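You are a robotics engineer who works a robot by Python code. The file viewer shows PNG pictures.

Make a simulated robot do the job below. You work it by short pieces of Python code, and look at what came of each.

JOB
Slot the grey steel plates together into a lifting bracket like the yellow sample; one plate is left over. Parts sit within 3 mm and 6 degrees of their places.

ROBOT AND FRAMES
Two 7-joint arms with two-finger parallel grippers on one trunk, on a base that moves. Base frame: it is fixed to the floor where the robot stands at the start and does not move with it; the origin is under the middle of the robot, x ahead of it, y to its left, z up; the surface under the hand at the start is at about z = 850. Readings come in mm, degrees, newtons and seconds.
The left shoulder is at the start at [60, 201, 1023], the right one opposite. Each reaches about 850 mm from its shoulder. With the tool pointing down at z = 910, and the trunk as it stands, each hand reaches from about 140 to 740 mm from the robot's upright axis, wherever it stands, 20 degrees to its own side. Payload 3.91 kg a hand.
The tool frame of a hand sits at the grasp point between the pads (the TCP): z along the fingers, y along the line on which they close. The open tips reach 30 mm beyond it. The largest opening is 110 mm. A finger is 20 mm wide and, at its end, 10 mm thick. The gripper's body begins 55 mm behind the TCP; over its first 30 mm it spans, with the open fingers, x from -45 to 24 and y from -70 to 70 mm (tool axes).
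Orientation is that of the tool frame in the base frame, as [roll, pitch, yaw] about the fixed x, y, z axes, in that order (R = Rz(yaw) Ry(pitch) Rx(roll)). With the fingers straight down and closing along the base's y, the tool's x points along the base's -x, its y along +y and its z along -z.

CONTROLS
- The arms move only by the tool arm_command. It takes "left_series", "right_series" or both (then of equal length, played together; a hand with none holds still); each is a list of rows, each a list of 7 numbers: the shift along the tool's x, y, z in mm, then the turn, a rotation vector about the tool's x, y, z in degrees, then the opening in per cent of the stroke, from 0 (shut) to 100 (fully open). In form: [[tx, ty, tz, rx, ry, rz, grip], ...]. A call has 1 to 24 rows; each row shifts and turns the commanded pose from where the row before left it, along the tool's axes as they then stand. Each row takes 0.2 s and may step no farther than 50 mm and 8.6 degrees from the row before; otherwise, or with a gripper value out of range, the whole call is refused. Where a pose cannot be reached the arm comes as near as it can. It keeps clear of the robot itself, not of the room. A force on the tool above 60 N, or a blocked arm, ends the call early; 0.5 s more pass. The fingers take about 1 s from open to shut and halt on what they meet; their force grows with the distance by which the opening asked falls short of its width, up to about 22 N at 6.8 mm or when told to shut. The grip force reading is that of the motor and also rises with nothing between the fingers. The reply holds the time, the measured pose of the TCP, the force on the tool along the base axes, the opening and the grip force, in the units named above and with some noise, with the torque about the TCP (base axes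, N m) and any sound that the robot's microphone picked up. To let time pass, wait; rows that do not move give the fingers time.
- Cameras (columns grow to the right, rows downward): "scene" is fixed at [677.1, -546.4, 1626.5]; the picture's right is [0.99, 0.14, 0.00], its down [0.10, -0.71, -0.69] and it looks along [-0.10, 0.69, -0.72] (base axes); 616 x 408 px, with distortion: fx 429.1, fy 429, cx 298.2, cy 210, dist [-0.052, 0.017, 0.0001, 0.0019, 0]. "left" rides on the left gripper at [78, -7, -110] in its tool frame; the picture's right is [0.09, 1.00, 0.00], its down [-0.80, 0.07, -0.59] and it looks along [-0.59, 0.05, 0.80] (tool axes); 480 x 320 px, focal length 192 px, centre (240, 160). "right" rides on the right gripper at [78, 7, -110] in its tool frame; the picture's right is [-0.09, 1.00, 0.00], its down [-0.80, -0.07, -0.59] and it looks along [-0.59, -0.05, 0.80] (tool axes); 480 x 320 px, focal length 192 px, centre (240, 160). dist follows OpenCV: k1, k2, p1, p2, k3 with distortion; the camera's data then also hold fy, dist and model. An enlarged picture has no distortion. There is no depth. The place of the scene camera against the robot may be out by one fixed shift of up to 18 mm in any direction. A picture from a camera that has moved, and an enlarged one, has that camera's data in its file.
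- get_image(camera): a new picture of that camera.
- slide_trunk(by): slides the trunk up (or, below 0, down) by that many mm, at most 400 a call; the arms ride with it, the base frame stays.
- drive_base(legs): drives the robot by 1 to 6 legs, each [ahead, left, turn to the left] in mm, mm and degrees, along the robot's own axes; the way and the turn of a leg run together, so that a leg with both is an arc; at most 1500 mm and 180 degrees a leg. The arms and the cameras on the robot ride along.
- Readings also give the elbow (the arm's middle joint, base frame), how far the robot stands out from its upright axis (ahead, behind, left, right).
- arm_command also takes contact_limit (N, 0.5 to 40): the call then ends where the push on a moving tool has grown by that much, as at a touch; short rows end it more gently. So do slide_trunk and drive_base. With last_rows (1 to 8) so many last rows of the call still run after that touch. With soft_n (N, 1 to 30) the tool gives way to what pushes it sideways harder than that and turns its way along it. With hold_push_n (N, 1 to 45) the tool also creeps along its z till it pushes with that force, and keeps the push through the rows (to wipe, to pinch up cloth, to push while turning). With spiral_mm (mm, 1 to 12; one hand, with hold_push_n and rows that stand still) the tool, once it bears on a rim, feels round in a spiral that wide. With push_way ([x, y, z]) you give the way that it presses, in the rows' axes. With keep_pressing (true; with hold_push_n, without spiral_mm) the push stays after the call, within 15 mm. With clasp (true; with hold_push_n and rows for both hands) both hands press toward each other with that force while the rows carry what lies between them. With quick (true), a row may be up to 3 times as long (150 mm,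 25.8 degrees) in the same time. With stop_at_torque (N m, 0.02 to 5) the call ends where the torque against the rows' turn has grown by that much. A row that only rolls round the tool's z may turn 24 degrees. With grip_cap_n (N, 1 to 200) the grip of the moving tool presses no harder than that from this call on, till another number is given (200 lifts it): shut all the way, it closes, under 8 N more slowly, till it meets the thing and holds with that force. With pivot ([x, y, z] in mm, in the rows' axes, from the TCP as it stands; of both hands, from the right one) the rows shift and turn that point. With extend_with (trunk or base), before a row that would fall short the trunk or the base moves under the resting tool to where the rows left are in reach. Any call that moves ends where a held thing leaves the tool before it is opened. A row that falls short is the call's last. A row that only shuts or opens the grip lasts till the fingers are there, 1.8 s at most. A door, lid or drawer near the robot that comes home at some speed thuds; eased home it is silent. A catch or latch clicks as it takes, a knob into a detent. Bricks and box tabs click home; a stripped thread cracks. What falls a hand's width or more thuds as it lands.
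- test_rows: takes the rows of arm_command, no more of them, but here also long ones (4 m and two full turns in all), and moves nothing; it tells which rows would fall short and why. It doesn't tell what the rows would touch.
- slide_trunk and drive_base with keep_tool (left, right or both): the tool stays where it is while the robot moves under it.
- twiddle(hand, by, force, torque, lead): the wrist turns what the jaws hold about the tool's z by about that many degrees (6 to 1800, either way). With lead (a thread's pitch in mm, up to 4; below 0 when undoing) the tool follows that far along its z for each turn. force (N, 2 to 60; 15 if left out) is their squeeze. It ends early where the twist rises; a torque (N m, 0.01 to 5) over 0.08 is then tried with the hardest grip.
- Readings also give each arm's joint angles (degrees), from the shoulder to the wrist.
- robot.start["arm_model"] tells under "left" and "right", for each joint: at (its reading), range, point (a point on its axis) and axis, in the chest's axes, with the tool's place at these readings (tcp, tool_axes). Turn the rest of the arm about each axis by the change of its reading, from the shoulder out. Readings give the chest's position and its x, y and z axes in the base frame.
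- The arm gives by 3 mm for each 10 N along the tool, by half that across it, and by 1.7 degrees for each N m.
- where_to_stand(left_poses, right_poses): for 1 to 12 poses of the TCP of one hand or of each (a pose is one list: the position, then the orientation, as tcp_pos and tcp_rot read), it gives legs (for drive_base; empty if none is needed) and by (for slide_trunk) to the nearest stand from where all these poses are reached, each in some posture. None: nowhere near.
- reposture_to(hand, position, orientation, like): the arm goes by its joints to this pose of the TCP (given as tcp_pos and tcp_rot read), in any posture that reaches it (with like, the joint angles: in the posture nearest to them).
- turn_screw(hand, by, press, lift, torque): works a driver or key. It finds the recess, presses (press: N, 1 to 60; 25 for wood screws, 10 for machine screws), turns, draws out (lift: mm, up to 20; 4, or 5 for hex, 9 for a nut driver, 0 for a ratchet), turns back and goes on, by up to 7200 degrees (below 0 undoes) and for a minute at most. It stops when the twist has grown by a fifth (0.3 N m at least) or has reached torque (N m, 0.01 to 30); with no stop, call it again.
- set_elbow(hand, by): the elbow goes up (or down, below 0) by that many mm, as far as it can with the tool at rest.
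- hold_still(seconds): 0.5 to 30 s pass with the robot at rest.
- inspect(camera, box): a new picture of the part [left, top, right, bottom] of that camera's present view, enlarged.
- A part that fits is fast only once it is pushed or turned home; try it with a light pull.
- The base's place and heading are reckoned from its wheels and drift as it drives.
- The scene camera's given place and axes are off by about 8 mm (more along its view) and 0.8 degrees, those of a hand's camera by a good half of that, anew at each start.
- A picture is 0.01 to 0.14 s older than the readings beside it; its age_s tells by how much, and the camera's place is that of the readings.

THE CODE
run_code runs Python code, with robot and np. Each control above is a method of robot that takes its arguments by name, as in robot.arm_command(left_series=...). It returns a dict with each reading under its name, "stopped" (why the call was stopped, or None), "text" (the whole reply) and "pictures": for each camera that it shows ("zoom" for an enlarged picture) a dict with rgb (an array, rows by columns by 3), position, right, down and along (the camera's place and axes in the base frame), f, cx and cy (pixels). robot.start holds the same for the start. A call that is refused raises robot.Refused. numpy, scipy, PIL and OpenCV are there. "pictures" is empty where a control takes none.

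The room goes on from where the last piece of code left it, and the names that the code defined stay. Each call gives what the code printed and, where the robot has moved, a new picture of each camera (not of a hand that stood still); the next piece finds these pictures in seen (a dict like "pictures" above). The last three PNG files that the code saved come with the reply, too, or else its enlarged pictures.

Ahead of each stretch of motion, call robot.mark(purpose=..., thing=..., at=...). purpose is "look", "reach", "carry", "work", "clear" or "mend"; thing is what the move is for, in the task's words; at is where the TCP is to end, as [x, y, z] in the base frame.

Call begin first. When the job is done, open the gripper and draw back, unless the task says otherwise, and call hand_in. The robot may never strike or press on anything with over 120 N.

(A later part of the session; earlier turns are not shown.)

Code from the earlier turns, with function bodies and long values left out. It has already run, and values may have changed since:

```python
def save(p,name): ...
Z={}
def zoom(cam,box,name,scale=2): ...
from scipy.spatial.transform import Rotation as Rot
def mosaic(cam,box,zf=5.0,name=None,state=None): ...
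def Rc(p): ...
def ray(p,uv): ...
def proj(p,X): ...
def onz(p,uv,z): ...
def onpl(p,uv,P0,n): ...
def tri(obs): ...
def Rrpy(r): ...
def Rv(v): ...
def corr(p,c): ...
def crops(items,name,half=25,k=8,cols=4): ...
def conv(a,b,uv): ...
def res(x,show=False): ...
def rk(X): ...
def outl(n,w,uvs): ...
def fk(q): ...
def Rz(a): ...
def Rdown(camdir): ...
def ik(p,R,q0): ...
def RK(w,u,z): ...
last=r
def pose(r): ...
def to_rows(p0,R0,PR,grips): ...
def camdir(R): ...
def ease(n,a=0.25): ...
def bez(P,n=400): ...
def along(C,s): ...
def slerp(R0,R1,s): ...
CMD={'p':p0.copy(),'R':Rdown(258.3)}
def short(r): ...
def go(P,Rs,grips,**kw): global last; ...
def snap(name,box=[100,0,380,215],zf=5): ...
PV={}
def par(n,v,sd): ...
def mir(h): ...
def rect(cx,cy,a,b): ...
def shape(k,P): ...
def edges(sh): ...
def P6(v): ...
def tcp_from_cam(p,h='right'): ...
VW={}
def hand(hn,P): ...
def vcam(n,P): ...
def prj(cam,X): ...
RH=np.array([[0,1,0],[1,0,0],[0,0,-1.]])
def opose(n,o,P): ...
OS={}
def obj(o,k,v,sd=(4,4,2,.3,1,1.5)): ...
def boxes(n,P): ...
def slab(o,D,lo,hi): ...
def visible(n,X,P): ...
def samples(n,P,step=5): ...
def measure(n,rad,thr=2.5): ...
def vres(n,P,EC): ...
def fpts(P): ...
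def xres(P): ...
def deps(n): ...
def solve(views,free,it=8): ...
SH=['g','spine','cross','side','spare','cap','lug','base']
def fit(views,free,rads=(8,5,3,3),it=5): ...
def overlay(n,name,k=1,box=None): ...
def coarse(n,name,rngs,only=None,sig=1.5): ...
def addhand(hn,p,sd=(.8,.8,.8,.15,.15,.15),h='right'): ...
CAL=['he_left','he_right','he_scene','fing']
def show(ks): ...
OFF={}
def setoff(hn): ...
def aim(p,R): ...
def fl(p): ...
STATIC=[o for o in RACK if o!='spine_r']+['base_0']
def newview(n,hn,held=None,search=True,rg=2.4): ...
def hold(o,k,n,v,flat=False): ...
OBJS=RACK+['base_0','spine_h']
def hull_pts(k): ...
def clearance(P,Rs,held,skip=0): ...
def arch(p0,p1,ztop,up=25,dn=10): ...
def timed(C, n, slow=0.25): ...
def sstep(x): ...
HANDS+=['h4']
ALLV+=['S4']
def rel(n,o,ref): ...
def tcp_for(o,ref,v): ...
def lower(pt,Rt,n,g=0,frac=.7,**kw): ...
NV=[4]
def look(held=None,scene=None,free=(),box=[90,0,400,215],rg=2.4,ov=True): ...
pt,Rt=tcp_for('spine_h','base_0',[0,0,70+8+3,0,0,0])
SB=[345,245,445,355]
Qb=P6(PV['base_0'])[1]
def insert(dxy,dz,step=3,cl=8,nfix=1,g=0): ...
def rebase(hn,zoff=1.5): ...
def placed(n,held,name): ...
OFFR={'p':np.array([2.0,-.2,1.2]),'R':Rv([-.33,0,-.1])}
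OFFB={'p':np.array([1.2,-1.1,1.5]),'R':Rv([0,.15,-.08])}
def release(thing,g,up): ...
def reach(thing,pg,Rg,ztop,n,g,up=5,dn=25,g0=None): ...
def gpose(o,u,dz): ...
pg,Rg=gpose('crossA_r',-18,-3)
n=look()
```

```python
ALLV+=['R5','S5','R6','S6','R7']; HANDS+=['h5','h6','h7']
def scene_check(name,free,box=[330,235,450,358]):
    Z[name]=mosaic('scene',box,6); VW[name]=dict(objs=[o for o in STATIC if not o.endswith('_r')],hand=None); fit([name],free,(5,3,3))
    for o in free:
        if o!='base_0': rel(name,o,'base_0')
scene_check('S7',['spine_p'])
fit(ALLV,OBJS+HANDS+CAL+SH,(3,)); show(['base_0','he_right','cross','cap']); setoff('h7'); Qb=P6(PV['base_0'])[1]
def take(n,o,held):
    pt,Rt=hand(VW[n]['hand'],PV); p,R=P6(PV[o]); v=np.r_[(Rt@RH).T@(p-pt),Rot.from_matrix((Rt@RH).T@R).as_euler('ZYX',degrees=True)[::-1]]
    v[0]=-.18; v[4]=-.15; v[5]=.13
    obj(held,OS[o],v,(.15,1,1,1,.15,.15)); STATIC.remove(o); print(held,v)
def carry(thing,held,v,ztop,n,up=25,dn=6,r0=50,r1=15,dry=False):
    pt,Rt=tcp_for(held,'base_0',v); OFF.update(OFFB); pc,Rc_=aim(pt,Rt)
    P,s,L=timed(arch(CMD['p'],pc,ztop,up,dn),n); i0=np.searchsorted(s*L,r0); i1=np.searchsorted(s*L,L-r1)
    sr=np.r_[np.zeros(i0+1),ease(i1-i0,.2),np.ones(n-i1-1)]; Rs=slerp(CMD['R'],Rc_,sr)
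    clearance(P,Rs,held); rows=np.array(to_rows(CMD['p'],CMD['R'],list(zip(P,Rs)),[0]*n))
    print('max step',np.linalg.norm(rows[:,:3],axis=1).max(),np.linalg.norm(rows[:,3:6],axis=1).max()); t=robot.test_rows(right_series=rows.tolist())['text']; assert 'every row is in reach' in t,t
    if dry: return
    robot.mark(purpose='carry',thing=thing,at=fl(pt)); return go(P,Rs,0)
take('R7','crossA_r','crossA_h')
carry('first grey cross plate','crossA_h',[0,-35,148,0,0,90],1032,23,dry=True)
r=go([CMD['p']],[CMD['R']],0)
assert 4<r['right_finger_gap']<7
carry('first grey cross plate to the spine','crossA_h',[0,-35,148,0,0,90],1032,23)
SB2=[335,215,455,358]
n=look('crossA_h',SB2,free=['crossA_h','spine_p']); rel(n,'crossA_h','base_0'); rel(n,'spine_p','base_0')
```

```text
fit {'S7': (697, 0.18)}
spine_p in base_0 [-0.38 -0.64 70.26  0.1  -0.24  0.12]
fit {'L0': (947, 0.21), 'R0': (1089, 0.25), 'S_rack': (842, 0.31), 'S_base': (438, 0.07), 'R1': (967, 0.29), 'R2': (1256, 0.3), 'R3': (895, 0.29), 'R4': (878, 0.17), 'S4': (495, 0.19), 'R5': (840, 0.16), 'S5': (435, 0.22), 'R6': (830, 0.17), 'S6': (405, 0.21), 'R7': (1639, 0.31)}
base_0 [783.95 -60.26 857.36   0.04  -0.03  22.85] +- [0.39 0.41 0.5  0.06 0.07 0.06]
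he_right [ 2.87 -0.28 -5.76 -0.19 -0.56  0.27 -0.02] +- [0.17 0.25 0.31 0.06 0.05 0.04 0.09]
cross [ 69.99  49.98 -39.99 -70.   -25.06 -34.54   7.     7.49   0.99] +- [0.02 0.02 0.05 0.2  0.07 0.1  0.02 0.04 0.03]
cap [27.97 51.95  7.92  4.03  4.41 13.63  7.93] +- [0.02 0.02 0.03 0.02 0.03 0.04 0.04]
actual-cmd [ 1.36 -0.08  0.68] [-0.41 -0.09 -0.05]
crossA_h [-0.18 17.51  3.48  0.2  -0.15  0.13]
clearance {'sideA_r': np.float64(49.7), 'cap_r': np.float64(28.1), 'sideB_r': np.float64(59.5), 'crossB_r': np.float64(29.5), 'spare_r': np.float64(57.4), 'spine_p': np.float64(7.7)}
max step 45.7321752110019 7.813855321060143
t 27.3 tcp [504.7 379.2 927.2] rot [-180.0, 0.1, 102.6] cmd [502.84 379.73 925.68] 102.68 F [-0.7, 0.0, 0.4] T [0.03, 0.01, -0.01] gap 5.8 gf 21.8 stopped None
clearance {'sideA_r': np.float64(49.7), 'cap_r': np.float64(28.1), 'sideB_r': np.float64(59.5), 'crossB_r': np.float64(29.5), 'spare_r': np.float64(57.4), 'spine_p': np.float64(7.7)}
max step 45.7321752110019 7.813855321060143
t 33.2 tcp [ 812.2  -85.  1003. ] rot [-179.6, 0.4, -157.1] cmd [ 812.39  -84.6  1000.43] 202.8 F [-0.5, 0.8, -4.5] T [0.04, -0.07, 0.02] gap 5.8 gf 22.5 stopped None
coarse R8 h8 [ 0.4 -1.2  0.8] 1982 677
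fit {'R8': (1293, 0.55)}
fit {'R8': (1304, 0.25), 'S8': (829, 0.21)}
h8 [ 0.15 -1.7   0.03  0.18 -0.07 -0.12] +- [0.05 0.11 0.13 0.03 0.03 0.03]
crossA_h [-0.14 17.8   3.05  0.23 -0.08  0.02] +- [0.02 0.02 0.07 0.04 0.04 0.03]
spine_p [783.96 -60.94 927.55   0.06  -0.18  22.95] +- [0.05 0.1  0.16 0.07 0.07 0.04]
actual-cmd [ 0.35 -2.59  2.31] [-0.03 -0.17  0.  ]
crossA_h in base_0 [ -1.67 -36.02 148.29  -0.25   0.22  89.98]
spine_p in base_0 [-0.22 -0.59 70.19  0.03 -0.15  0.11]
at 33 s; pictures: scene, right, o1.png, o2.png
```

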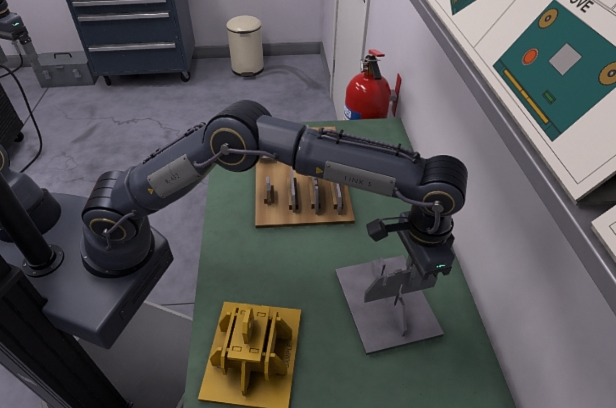

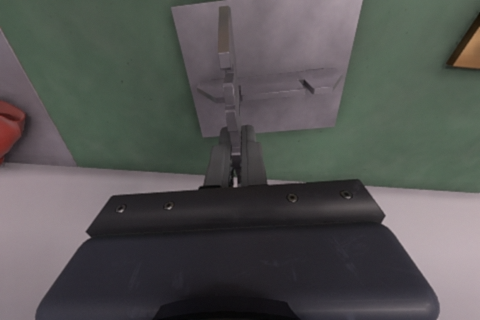

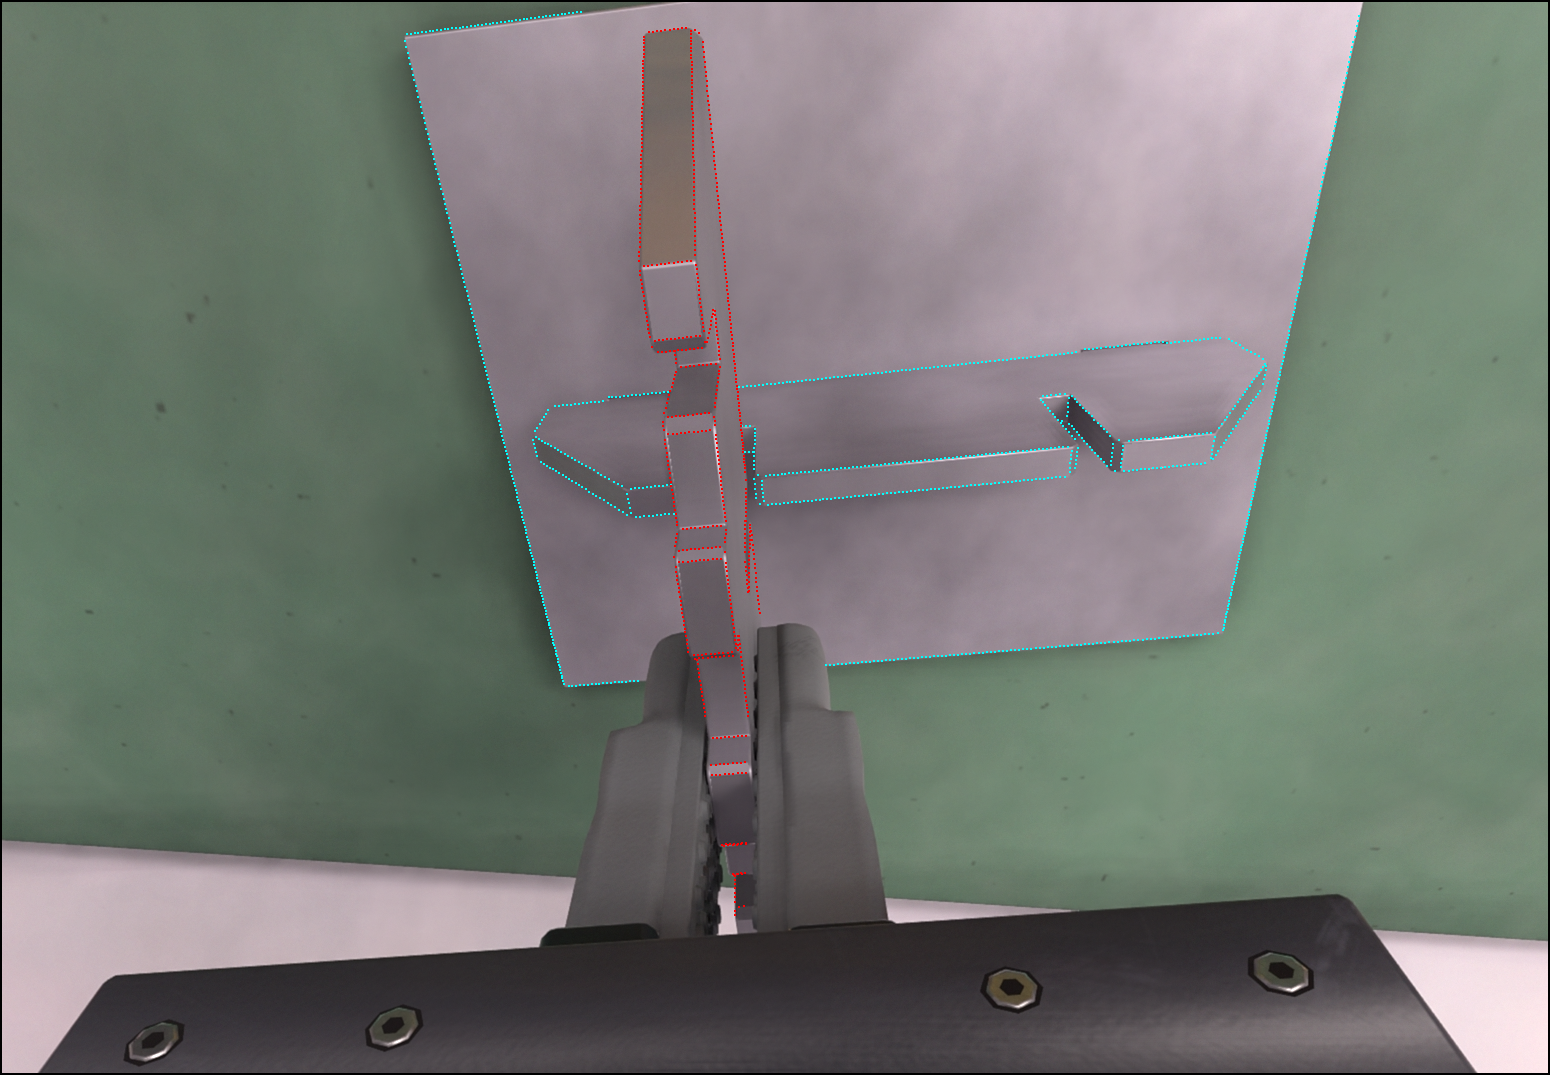

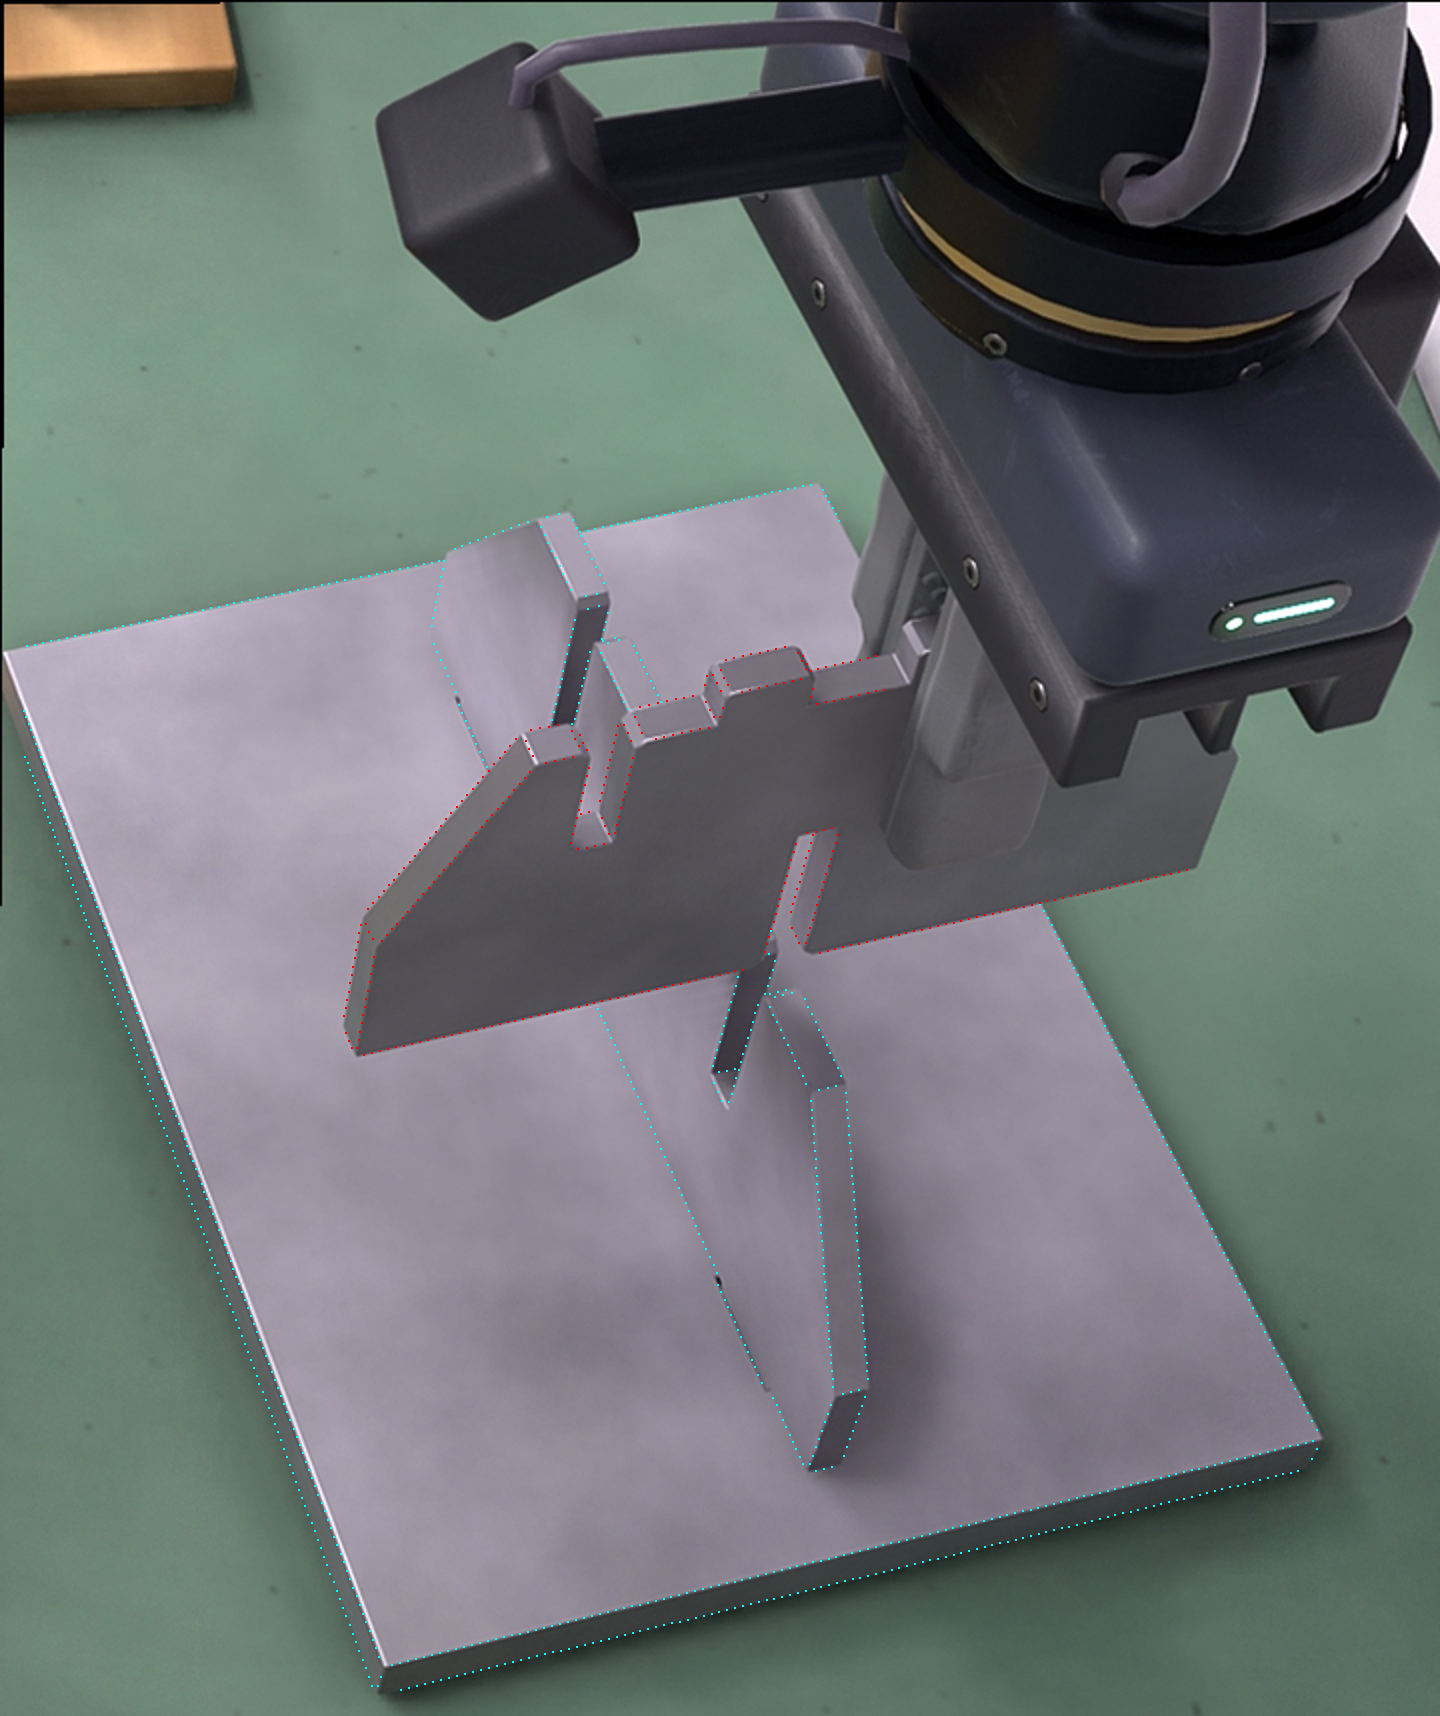

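```python
def insert(dxy,gap,depth,cl=8,g=0,drot=(0,0,0),over=3):
    p0=CMD['p'].copy(); R0=CMD['R']; R1=Qb@Rv(drot)@Qb.T@R0
    z1=np.array([.2,.55,.9])*gap; rest=gap+depth+over-z1[-1]
    mid=list(np.linspace(z1[-1]+3,gap+depth-3,max(2,int(np.ceil((rest-9)/5))+1))) if depth>9 else [z1[-1]+2.5,z1[-1]+5]
    zs=np.r_[z1,mid,gap+depth,gap+depth+over]; f=np.minimum(1,(np.arange(len(zs))+1)/2)
    P=[p0+Qb@np.r_[np.array(dxy)*a,-z] for a,z in zip(f,zs)]
    return go(P,slerp(R0,R1,f),g,contact_limit=cl)
pt,_=tcp_for('crossA_h','base_0',[0,-35.5,70,0,0,90])
robot.mark(purpose='carry',thing='first grey cross plate into the spine slot',at=fl(pt))
insert([1.2,.35],8.2,70)
n=look('crossA_h',SB2,free=['crossA_h','spine_p']); rel(n,'crossA_h','base_0'); rel(n,'spine_p','base_0')
```

```text
t 37.9 tcp [814.9 -85.6 924.7] rot [-179.6, 0.3, -157.1] cmd [813.38 -83.75 919.23] 202.8 F [-0.9, -0.2, -1.4] T [0.08, -0.08, 0.03] gap 5.8 gf 21.5 stopped stopped in row 19 (right hand): the force on the tool changed by as much as was asked; the commanded pose now lies on the row's line, as far along as the tool got
coarse R9 h9 [-0.8 -0.4 -0.8] 2394 600
fit {'R9': (1464, 0.31)}
fit {'R9': (1466, 0.24), 'S9': (670, 0.23)}
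h9 [-0.89 -0.74 -0.72  0.14 -0.07 -0.07] +- [0.04 0.07 0.09 0.03 0.05 0.03]
crossA_h [-0.13 17.79  3.04  0.32 -0.02 -0.  ] +- [0.02 0.02 0.07 0.05 0.06 0.04]
spine_p [784.03 -60.93 927.52   0.09  -0.21  22.99] +- [0.05 0.08 0.1  0.05 0.06 0.04]
actual-cmd [ 1.19 -2.19  5.34] [-0.1  -0.03  0.07]
crossA_h in base_0 [  0.49 -35.63  70.17  -0.     0.29  90.02]
spine_p in base_0 [-0.14 -0.61 70.16  0.06 -0.18  0.15]
at 38 s; pictures: scene, right, o1.png, o2.png
```

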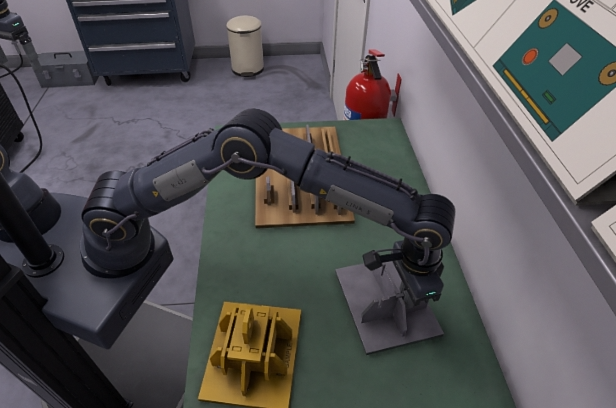

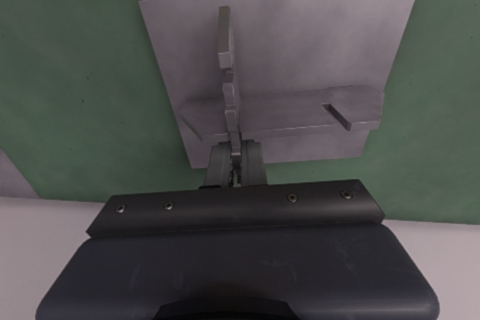

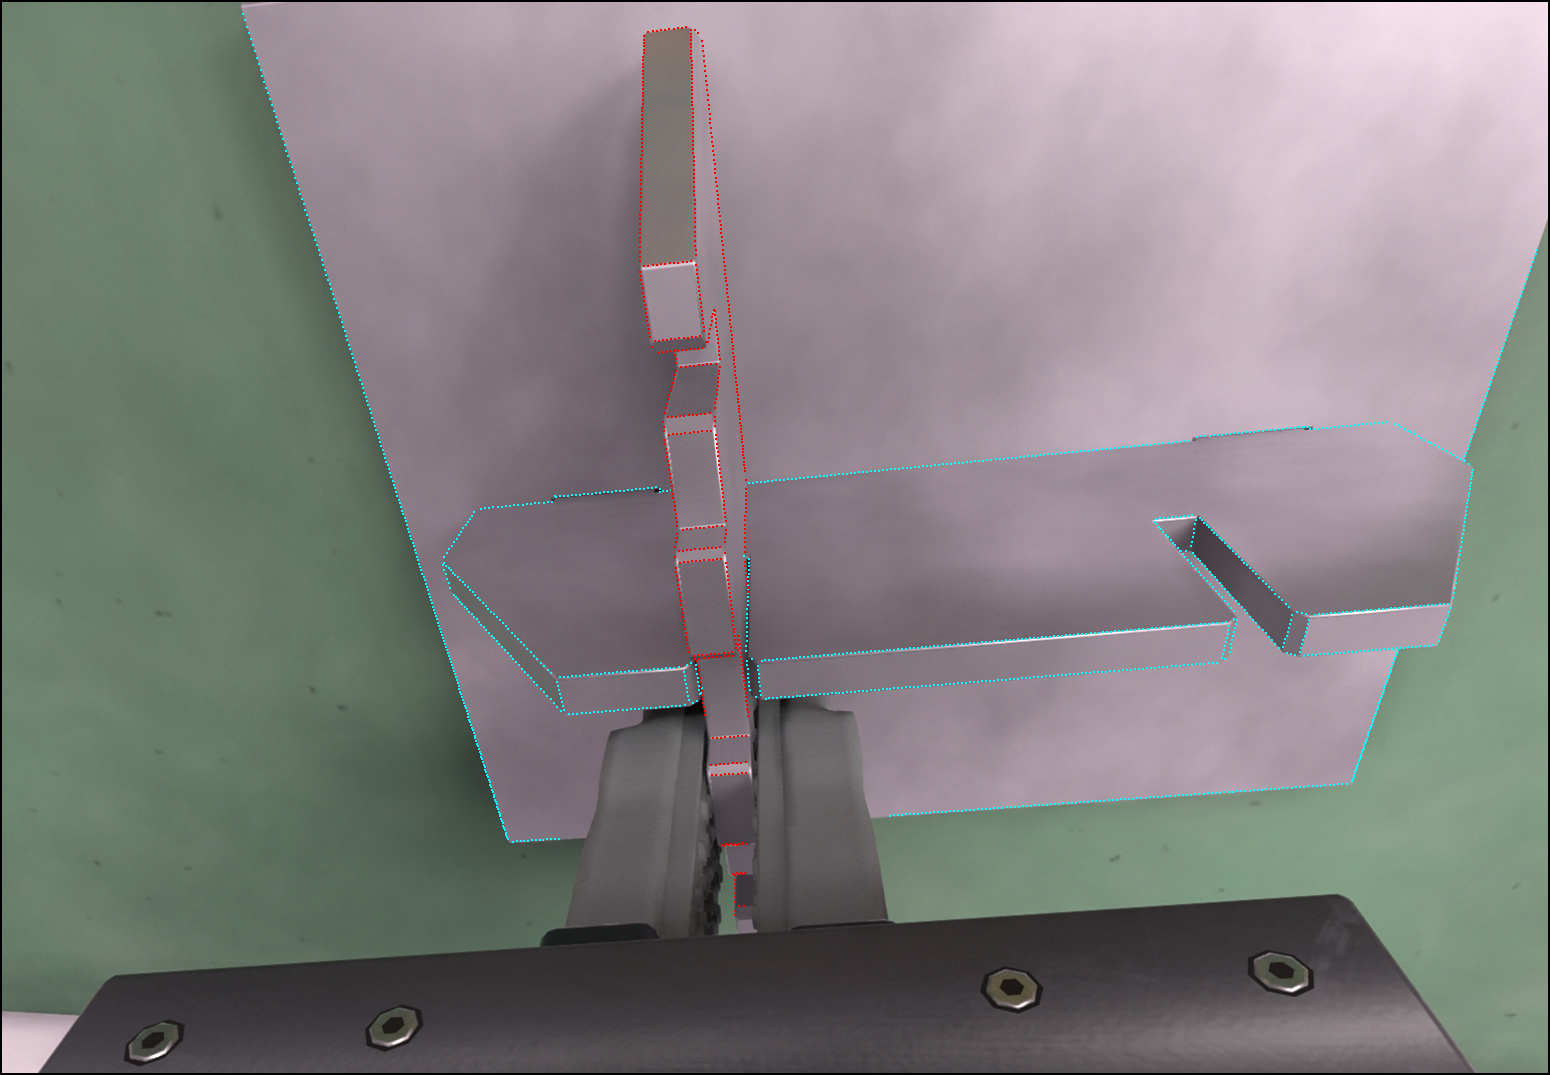

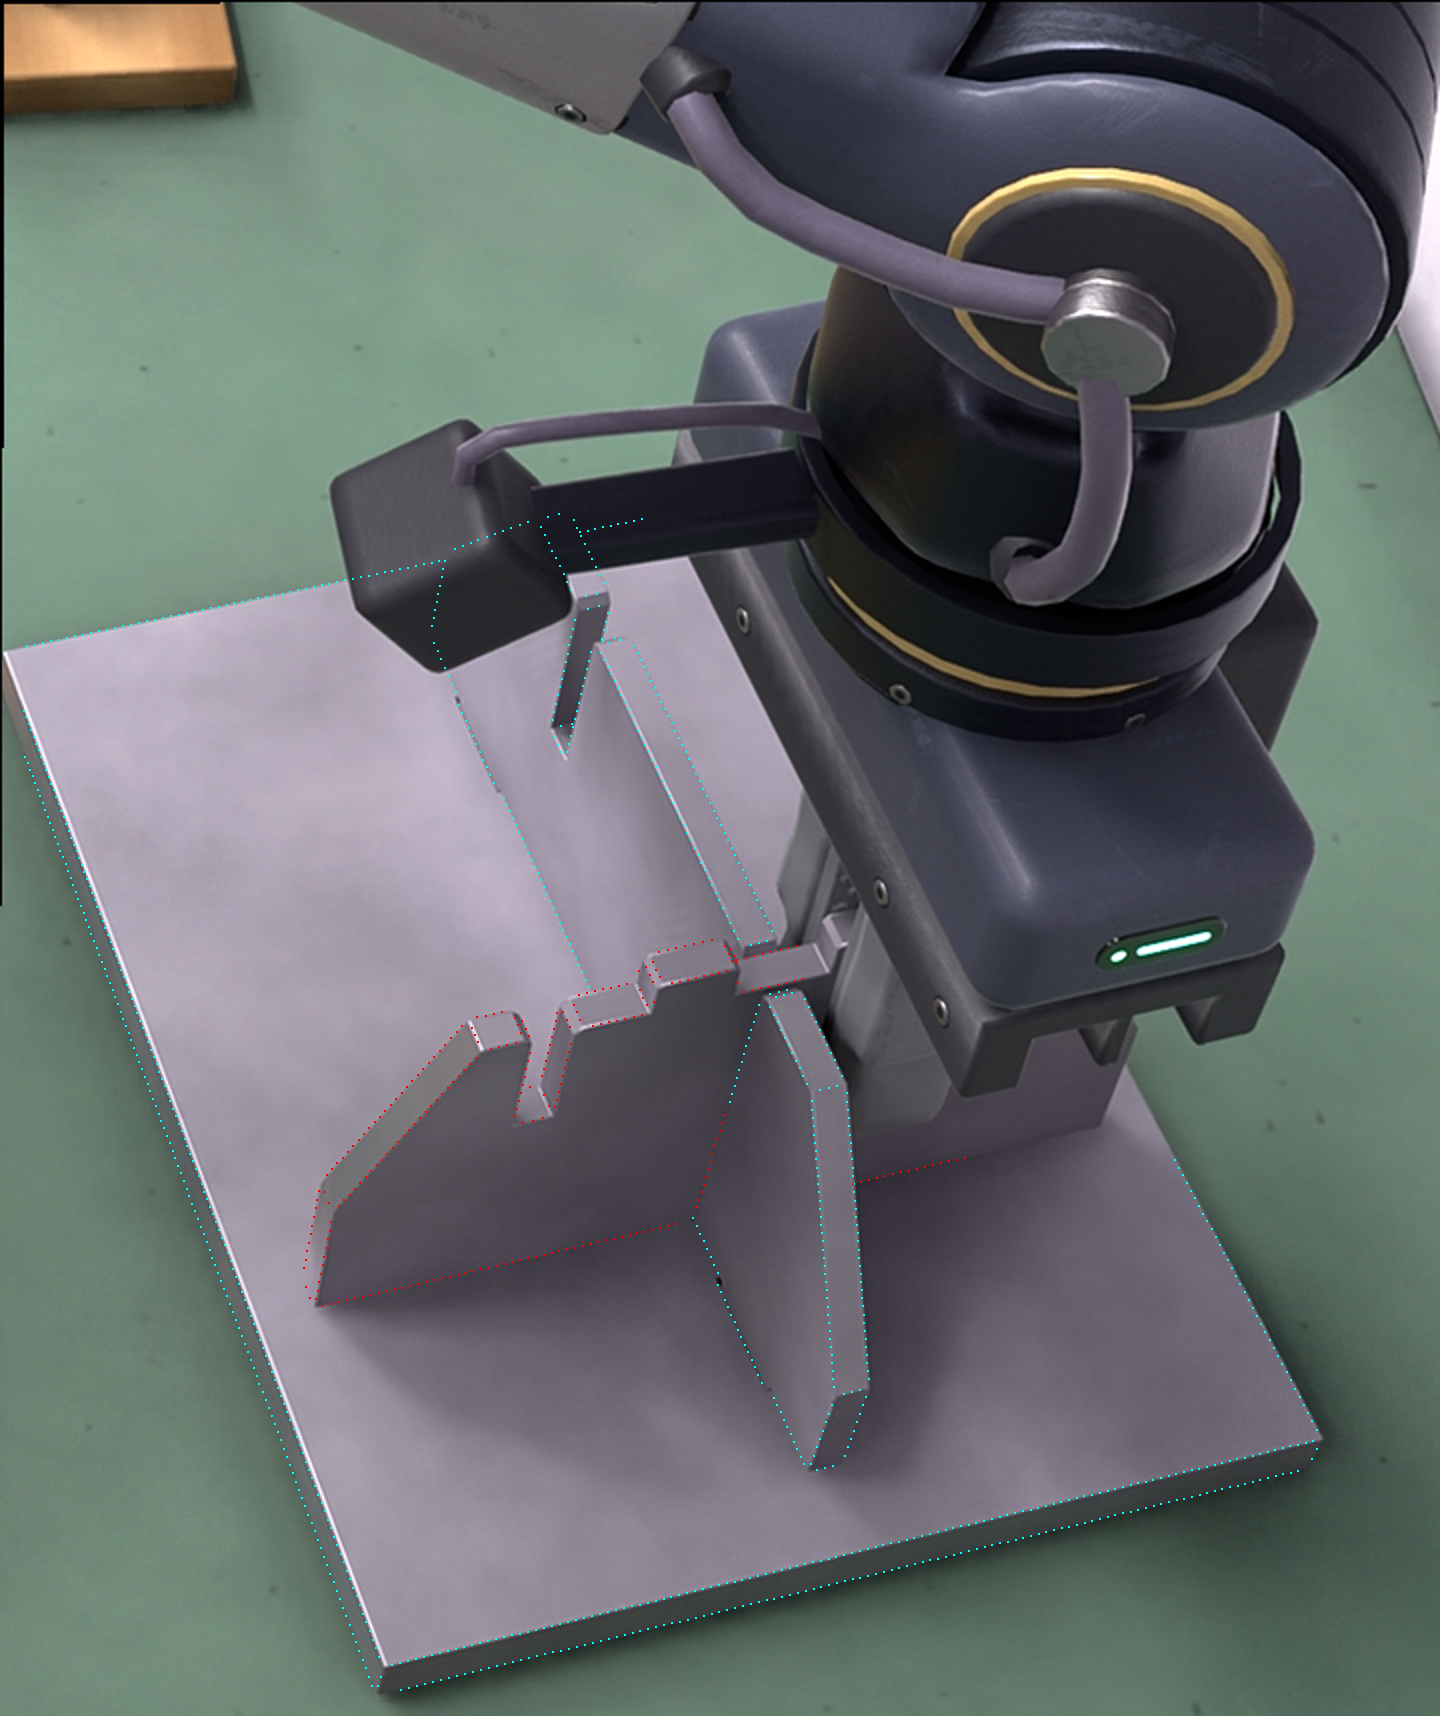

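```python
_boxes=boxes
def boxes(n,P):
    out=_boxes(n,P)
    if Z[n]['cam']=='scene' and VW[n].get('hand'):
        pt,Rt=hand(VW[n]['hand'],P); out+=[(pt,Rt,np.array([62,-12,-148.]),np.array([110,30,-98.])),(pt,Rt,np.array([20,-6,-140.]),np.array([70,20,-115.]))]
    return out
rebase('h9'); placed('R9','crossA_h','crossA_p')
release('first grey cross plate',20,48)
OFFR['p']=np.array([1.5,-.5,1.0])
pg,Rg=gpose('crossB_r',-18,-3)
reach('second grey cross plate',pg,Rg,1003,20,20,dn=35)
n=look(); print(Rg.T@(hand(VW[n]['hand'],PV)[0]-pg)); scene_check('S10',['spine_p','crossA_p'])
```

```text
actual-cmd [ 1.19 -2.19  1.5 ] [-0.1  -0.03  0.07]
t 39.5 tcp [814.3 -83.6 973.2] rot [-179.6, 0.1, -157.1] cmd [813.38 -83.75 971.07] 202.8 F [0.4, 0.6, -0.2] T [0.03, -0.01, 0.0] gap 22.1 gf 0.0 stopped None
max step 34.70335228326785 7.821644525033247
t 44.4 tcp [601.1 204.3 927.6] rot [179.8, 0.1, 102.6] cmd [598.17 206.22 925.67] 102.68 F [-0.2, -0.6, 0.3] T [0.03, 0.04, -0.01] gap 22.1 gf 0.1 stopped None
coarse R10 h10 [-0.   0.8 -0. ] 4516 1222
fit {'R10': (1340, 0.4)}
fit {'R10': (1325, 0.35)}
h10 [-0.22  0.8   0.3  -0.18 -0.04 -0.02] +- [0.01 0.02 0.04 0.03 0.02 0.02]
actual-cmd [ 2.68 -0.8   1.75] [-0.53 -0.27 -0.07]
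[-0.55  1.09 -0.75]
fit {'S10': (891, 0.19)}
spine_p in base_0 [-0.38 -0.76 70.45  0.07 -0.21  0.16]
crossA_p in base_0 [  0.45 -35.99  70.11  -0.04  -0.09  90.06]
at 44 s; pictures: scene, right, o1.png
```

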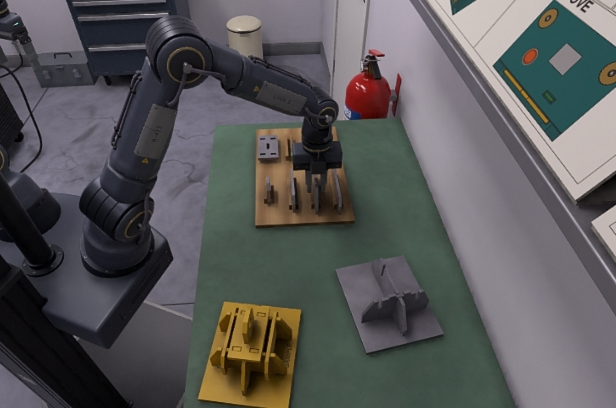

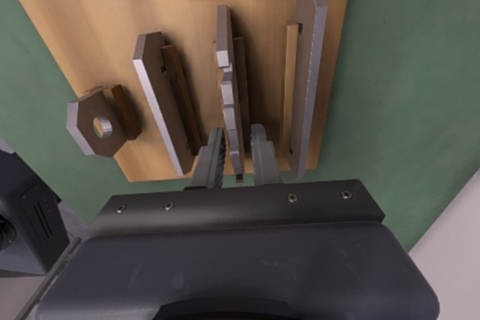

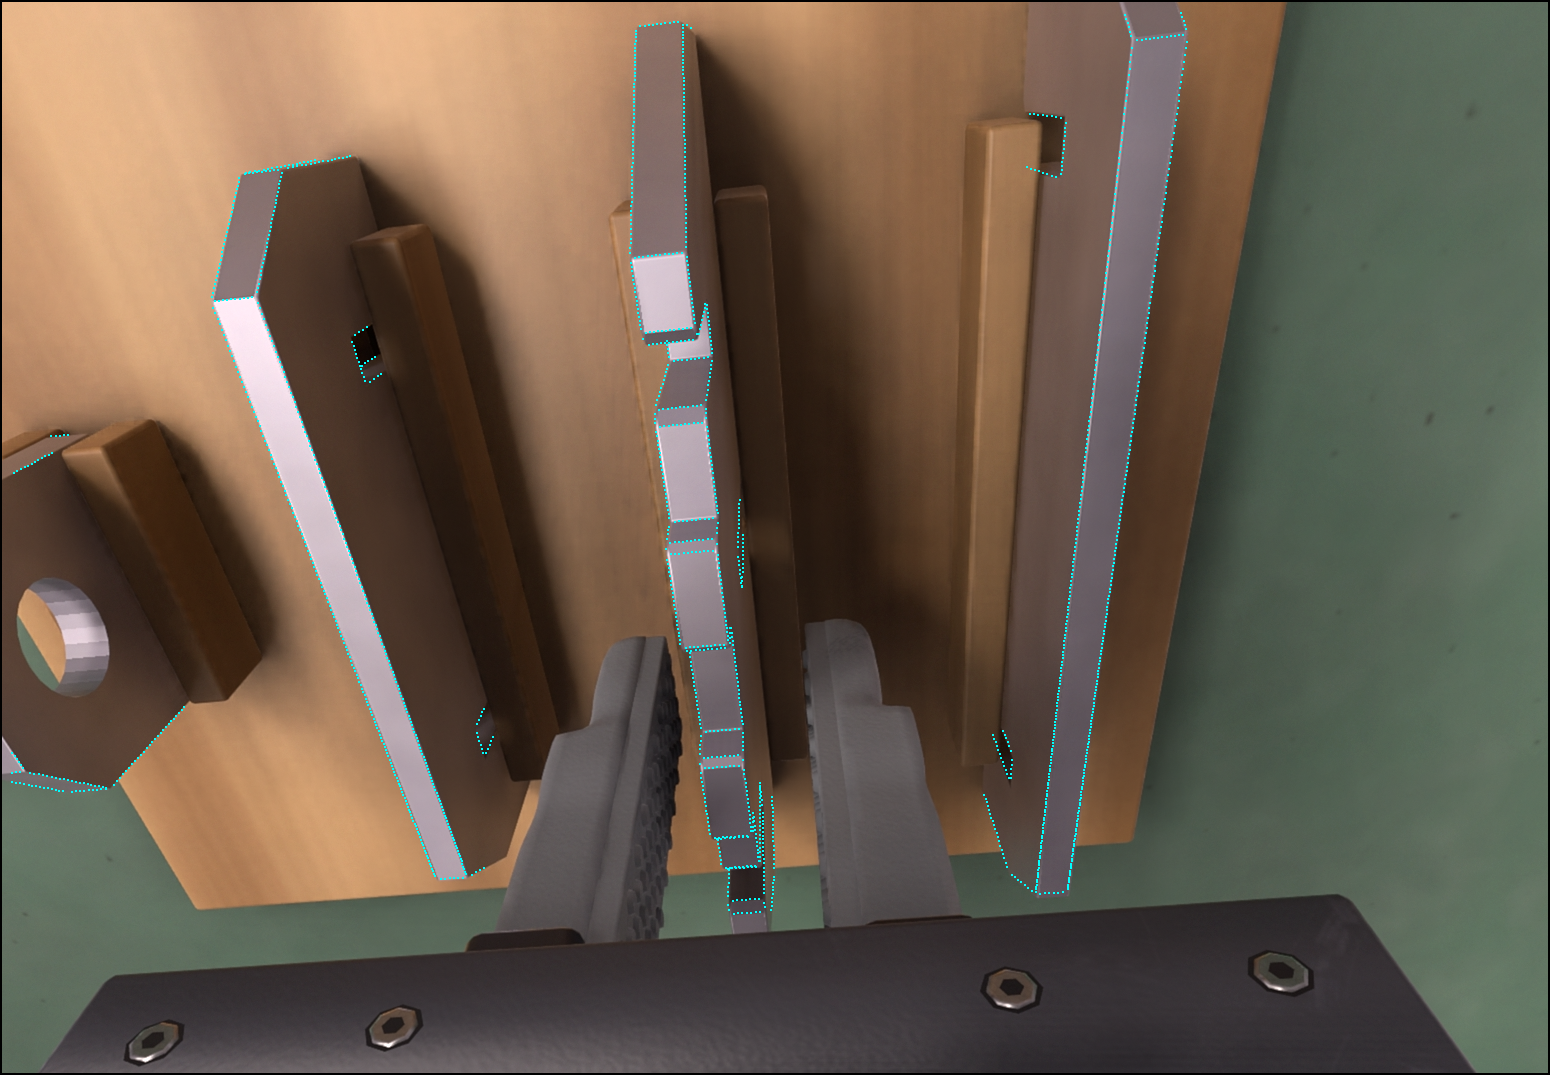

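```python
def grip_here(n,o,held,pg,Rg,lo=4,hi=7):
    e=Rg.T@(hand(VW[n]['hand'],PV)[0]-pg); take(n,o,held); d=e[1]-.15
    if abs(d)>.4: p=CMD['p']-Rg[:,1]*d*.85; r=go([p,p],[CMD['R']]*2,[CMD['g']-3,0])
    else: r=go([CMD['p']],[CMD['R']],0)
    assert lo<r['right_finger_gap']<hi
OFFB={'p':np.array([.9,-2.2,2.0]),'R':Rv([-.05,-.1,0])}
grip_here(n,'crossB_r','crossB_h',pg,Rg)
carry('second grey cross plate to the spine','crossB_h',[-.1,34.3,147,0,0,90],1022,23,r0=45,r1=10,dry=True)
```

```text
crossB_h [-0.18 18.54  2.33  0.2  -0.15  0.13]
t 45.4 tcp [598.8 205.  926.1] rot [179.8, -0.2, 102.5] cmd [597.39 206.05 925.67] 102.68 F [-0.1, 0.7, 0.3] T [0.06, -0.03, -0.02] gap 5.9 gf 22.1 stopped None
clearance {'sideB_r': np.float64(47.0), 'spare_r': np.float64(50.6), 'spine_p': np.float64(6.8)}
max step 26.584162266187047 8.336302438615217
at 45 s; pictures: scene, right
```

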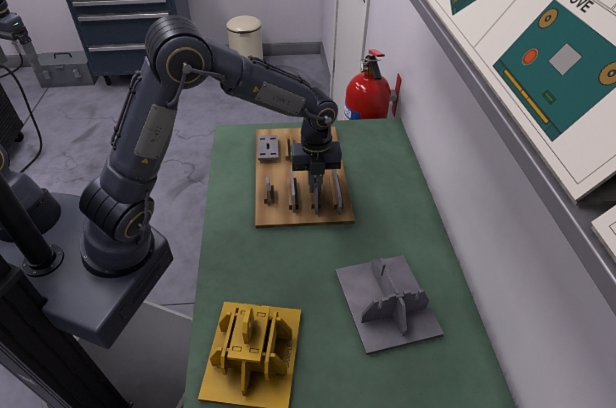

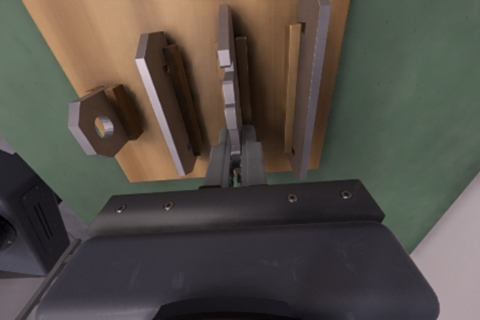

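```python
carry('second grey cross plate to the spine','crossB_h',[-.1,34.3,147,0,0,90],1022,23,r0=45,r1=10)
n=look('crossB_h',[335,205,455,358],free=['crossB_h','spine_p','crossA_p']); rel(n,'crossB_h','base_0'); rel(n,'spine_p','base_0'); rel(n,'crossA_p','base_0')
overlay('S'+n[1:],'o2.png',1)
```

```text
clearance {'sideB_r': np.float64(47.0), 'spare_r': np.float64(50.6), 'spine_p': np.float64(6.8)}
max step 26.584162266187047 8.336302438615217
t 51.1 tcp [ 788.2  -21.3 1001.1] rot [-179.9, 0.0, -157.1] cmd [ 786.64  -19.28 1000.12] 202.72 F [0.1, 0.9, -3.9] T [0.0, -0.1, 0.0] gap 5.9 gf 22.1 stopped None
coarse R11 h11 [-1.2 -0.4 -0. ] 3343 1070
fit {'R11': (1681, 0.41)}
fit {'R11': (1688, 0.25), 'S11': (1057, 0.22)}
h11 [-1.26 -0.73  0.34  0.15 -0.1  -0.18] +- [0.05 0.14 0.16 0.05 0.03 0.03]
crossB_h [-0.14 18.93  3.06 -0.08 -0.06  0.  ] +- [0.02 0.02 0.06 0.04 0.04 0.03]
spine_p [784.   -61.   927.77   0.14  -0.19  22.98] +- [0.05 0.1  0.15 0.09 0.07 0.04]
crossA_p [798.3  -93.31 927.49  -0.07  -0.02 112.86] +- [0.04 0.09 0.13 0.05 0.07 0.04]
actual-cmd [ 0.63 -2.63  1.56] [ 0.04  0.03 -0.07]
crossB_h in base_0 [ -0.9   34.06 147.31  -0.2   -0.04  89.81]
spine_p in base_0 [-0.2  -0.66 70.4   0.11 -0.15  0.14]
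crossA_p in base_0 [  0.43 -35.99  70.15  -0.04   0.02  90.01]
at 51 s; pictures: scene, right, o1.png, o2.png
```

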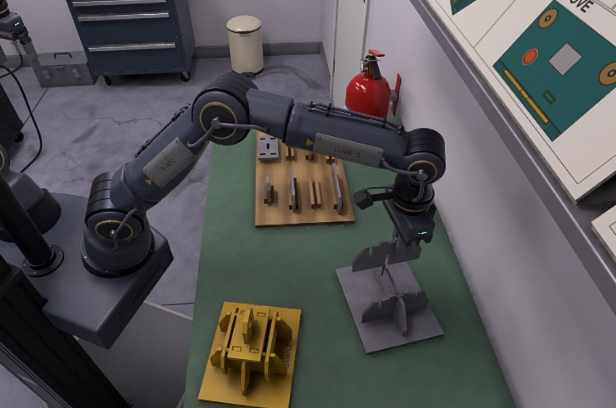

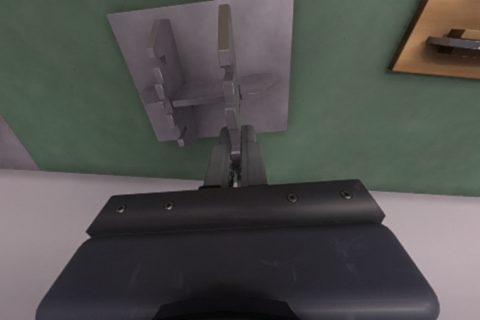

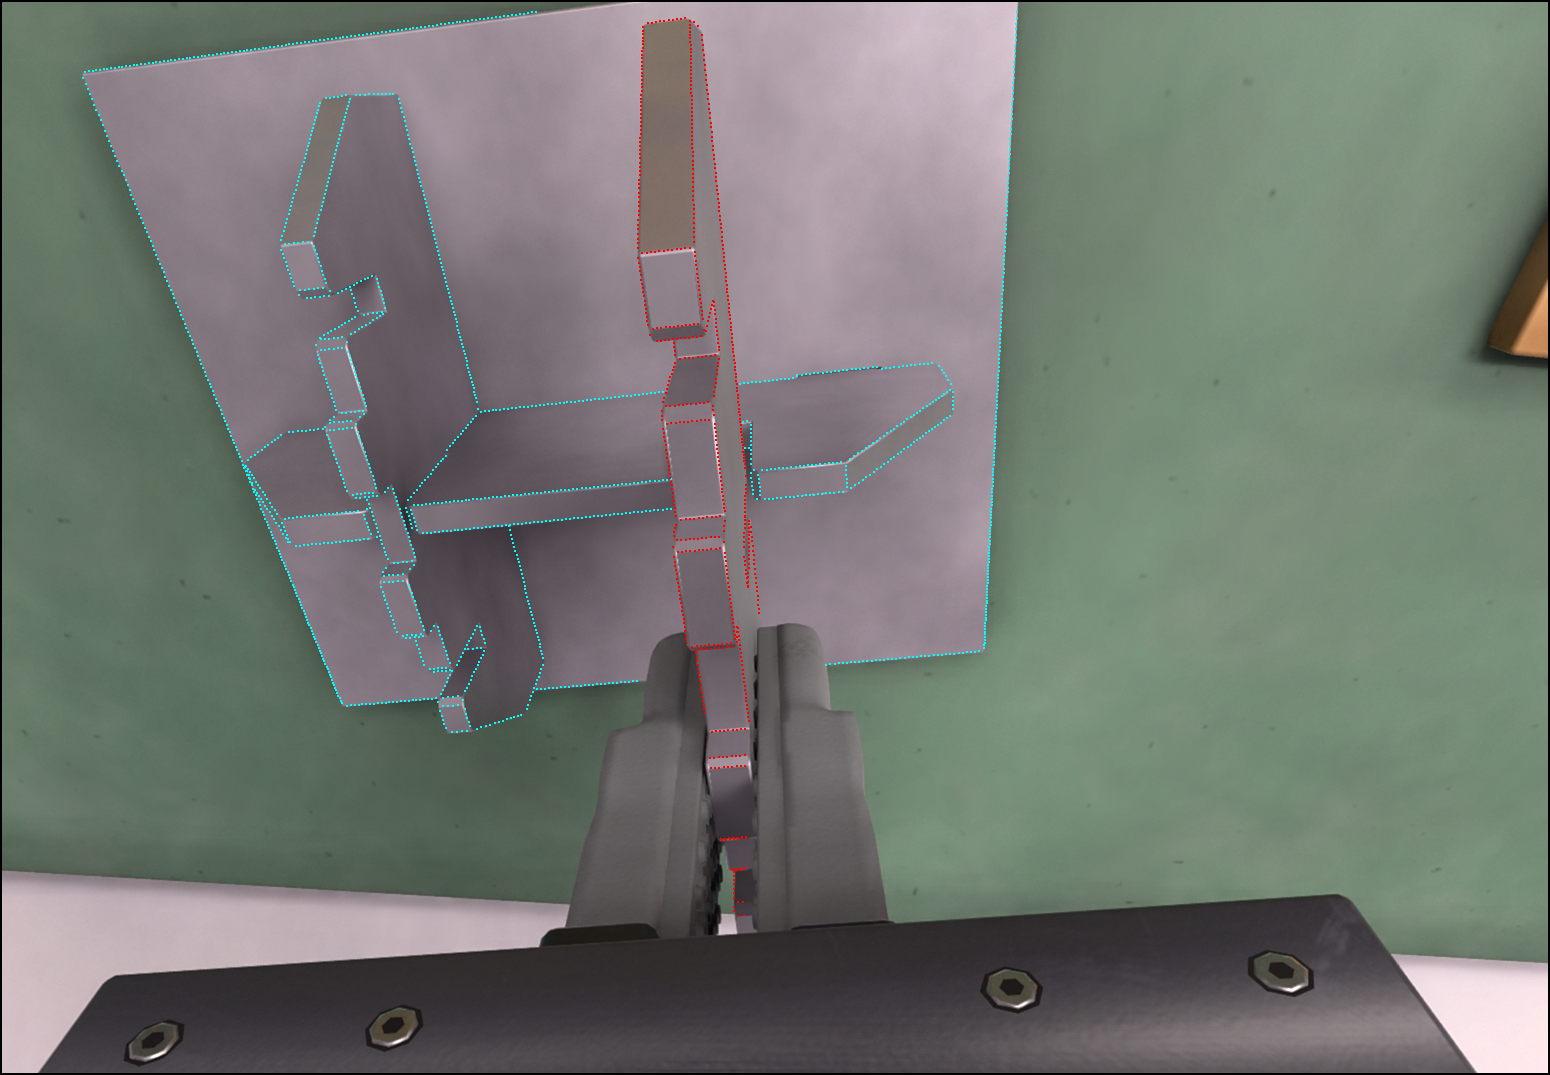

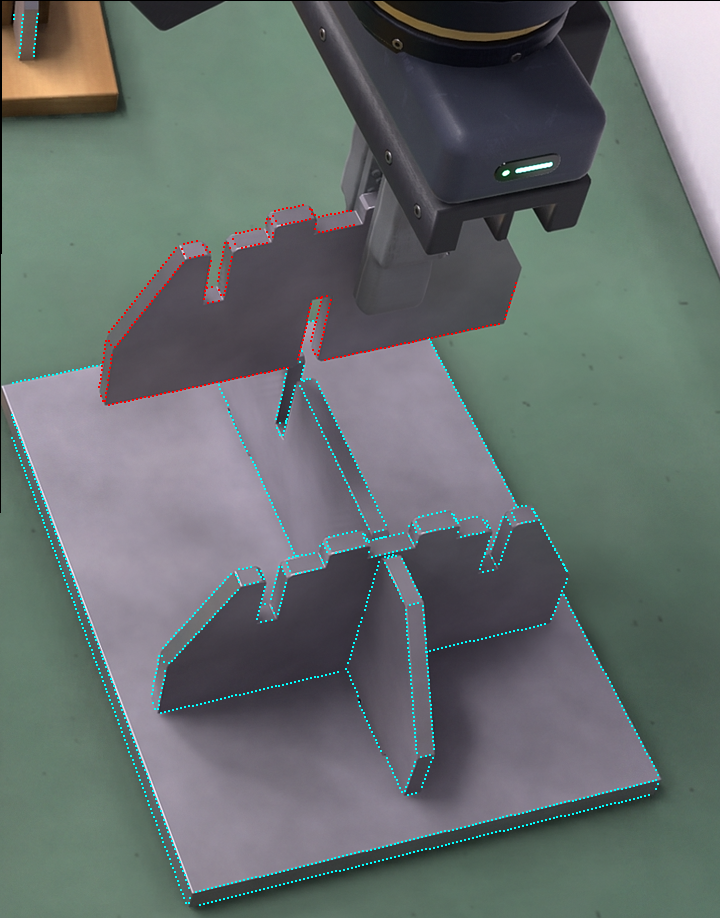

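```python
pt,_=tcp_for('crossB_h','base_0',[0,34.2,70,0,0,90])
robot.mark(purpose='carry',thing='second grey cross plate into the spine slot',at=fl(pt))
insert([.3,.1],7.1,70,drot=(0,0,.15))
n=look('crossB_h',SB2,free=['crossB_h','spine_p','crossA_p']); rel(n,'crossB_h','base_0'); rel(n,'spine_p','base_0'); rel(n,'crossA_p','base_0'); overlay('S'+n[1:],'o2.png',1)
```

```text
t 55.1 tcp [789.8 -20.4 924.3] rot [-179.9, -0.2, -157.2] cmd [786.9  -19.01 920.02] 202.87 F [-1.9, -0.5, 4.1] T [0.14, -0.13, 0.0] gap 5.9 gf 22.1 stopped None
coarse R12 h12 [-2.  -0.4  0.8] 4194 1094
fit {'R12': (1990, 0.37)}
fit {'R12': (1996, 0.29), 'S12': (905, 0.21)}
h12 [-1.49 -0.69  0.83  0.19 -0.04 -0.05] +- [0.05 0.07 0.11 0.04 0.04 0.03]
crossB_h [-0.1  18.9   3.06 -0.01 -0.02  0.02] +- [0.02 0.02 0.06 0.04 0.05 0.03]
spine_p [784.28 -61.01 927.7    0.19  -0.16  22.8 ] +- [0.05 0.08 0.1  0.06 0.06 0.04]
crossA_p [798.33 -93.35 927.52   0.02  -0.   112.85] +- [0.03 0.06 0.09 0.04 0.05 0.04]
actual-cmd [ 1.84 -2.45  4.63] [ 0.05  0.28 -0.12]
crossB_h in base_0 [ 0.62 33.87 70.36  0.1  -0.11 89.92]
spine_p in base_0 [ 0.05 -0.78 70.34  0.15 -0.12 -0.04]
crossA_p in base_0 [  0.45 -36.04  70.18   0.05   0.03  90.  ]
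at 55 s; pictures: scene, right, o1.png, o2.png
```

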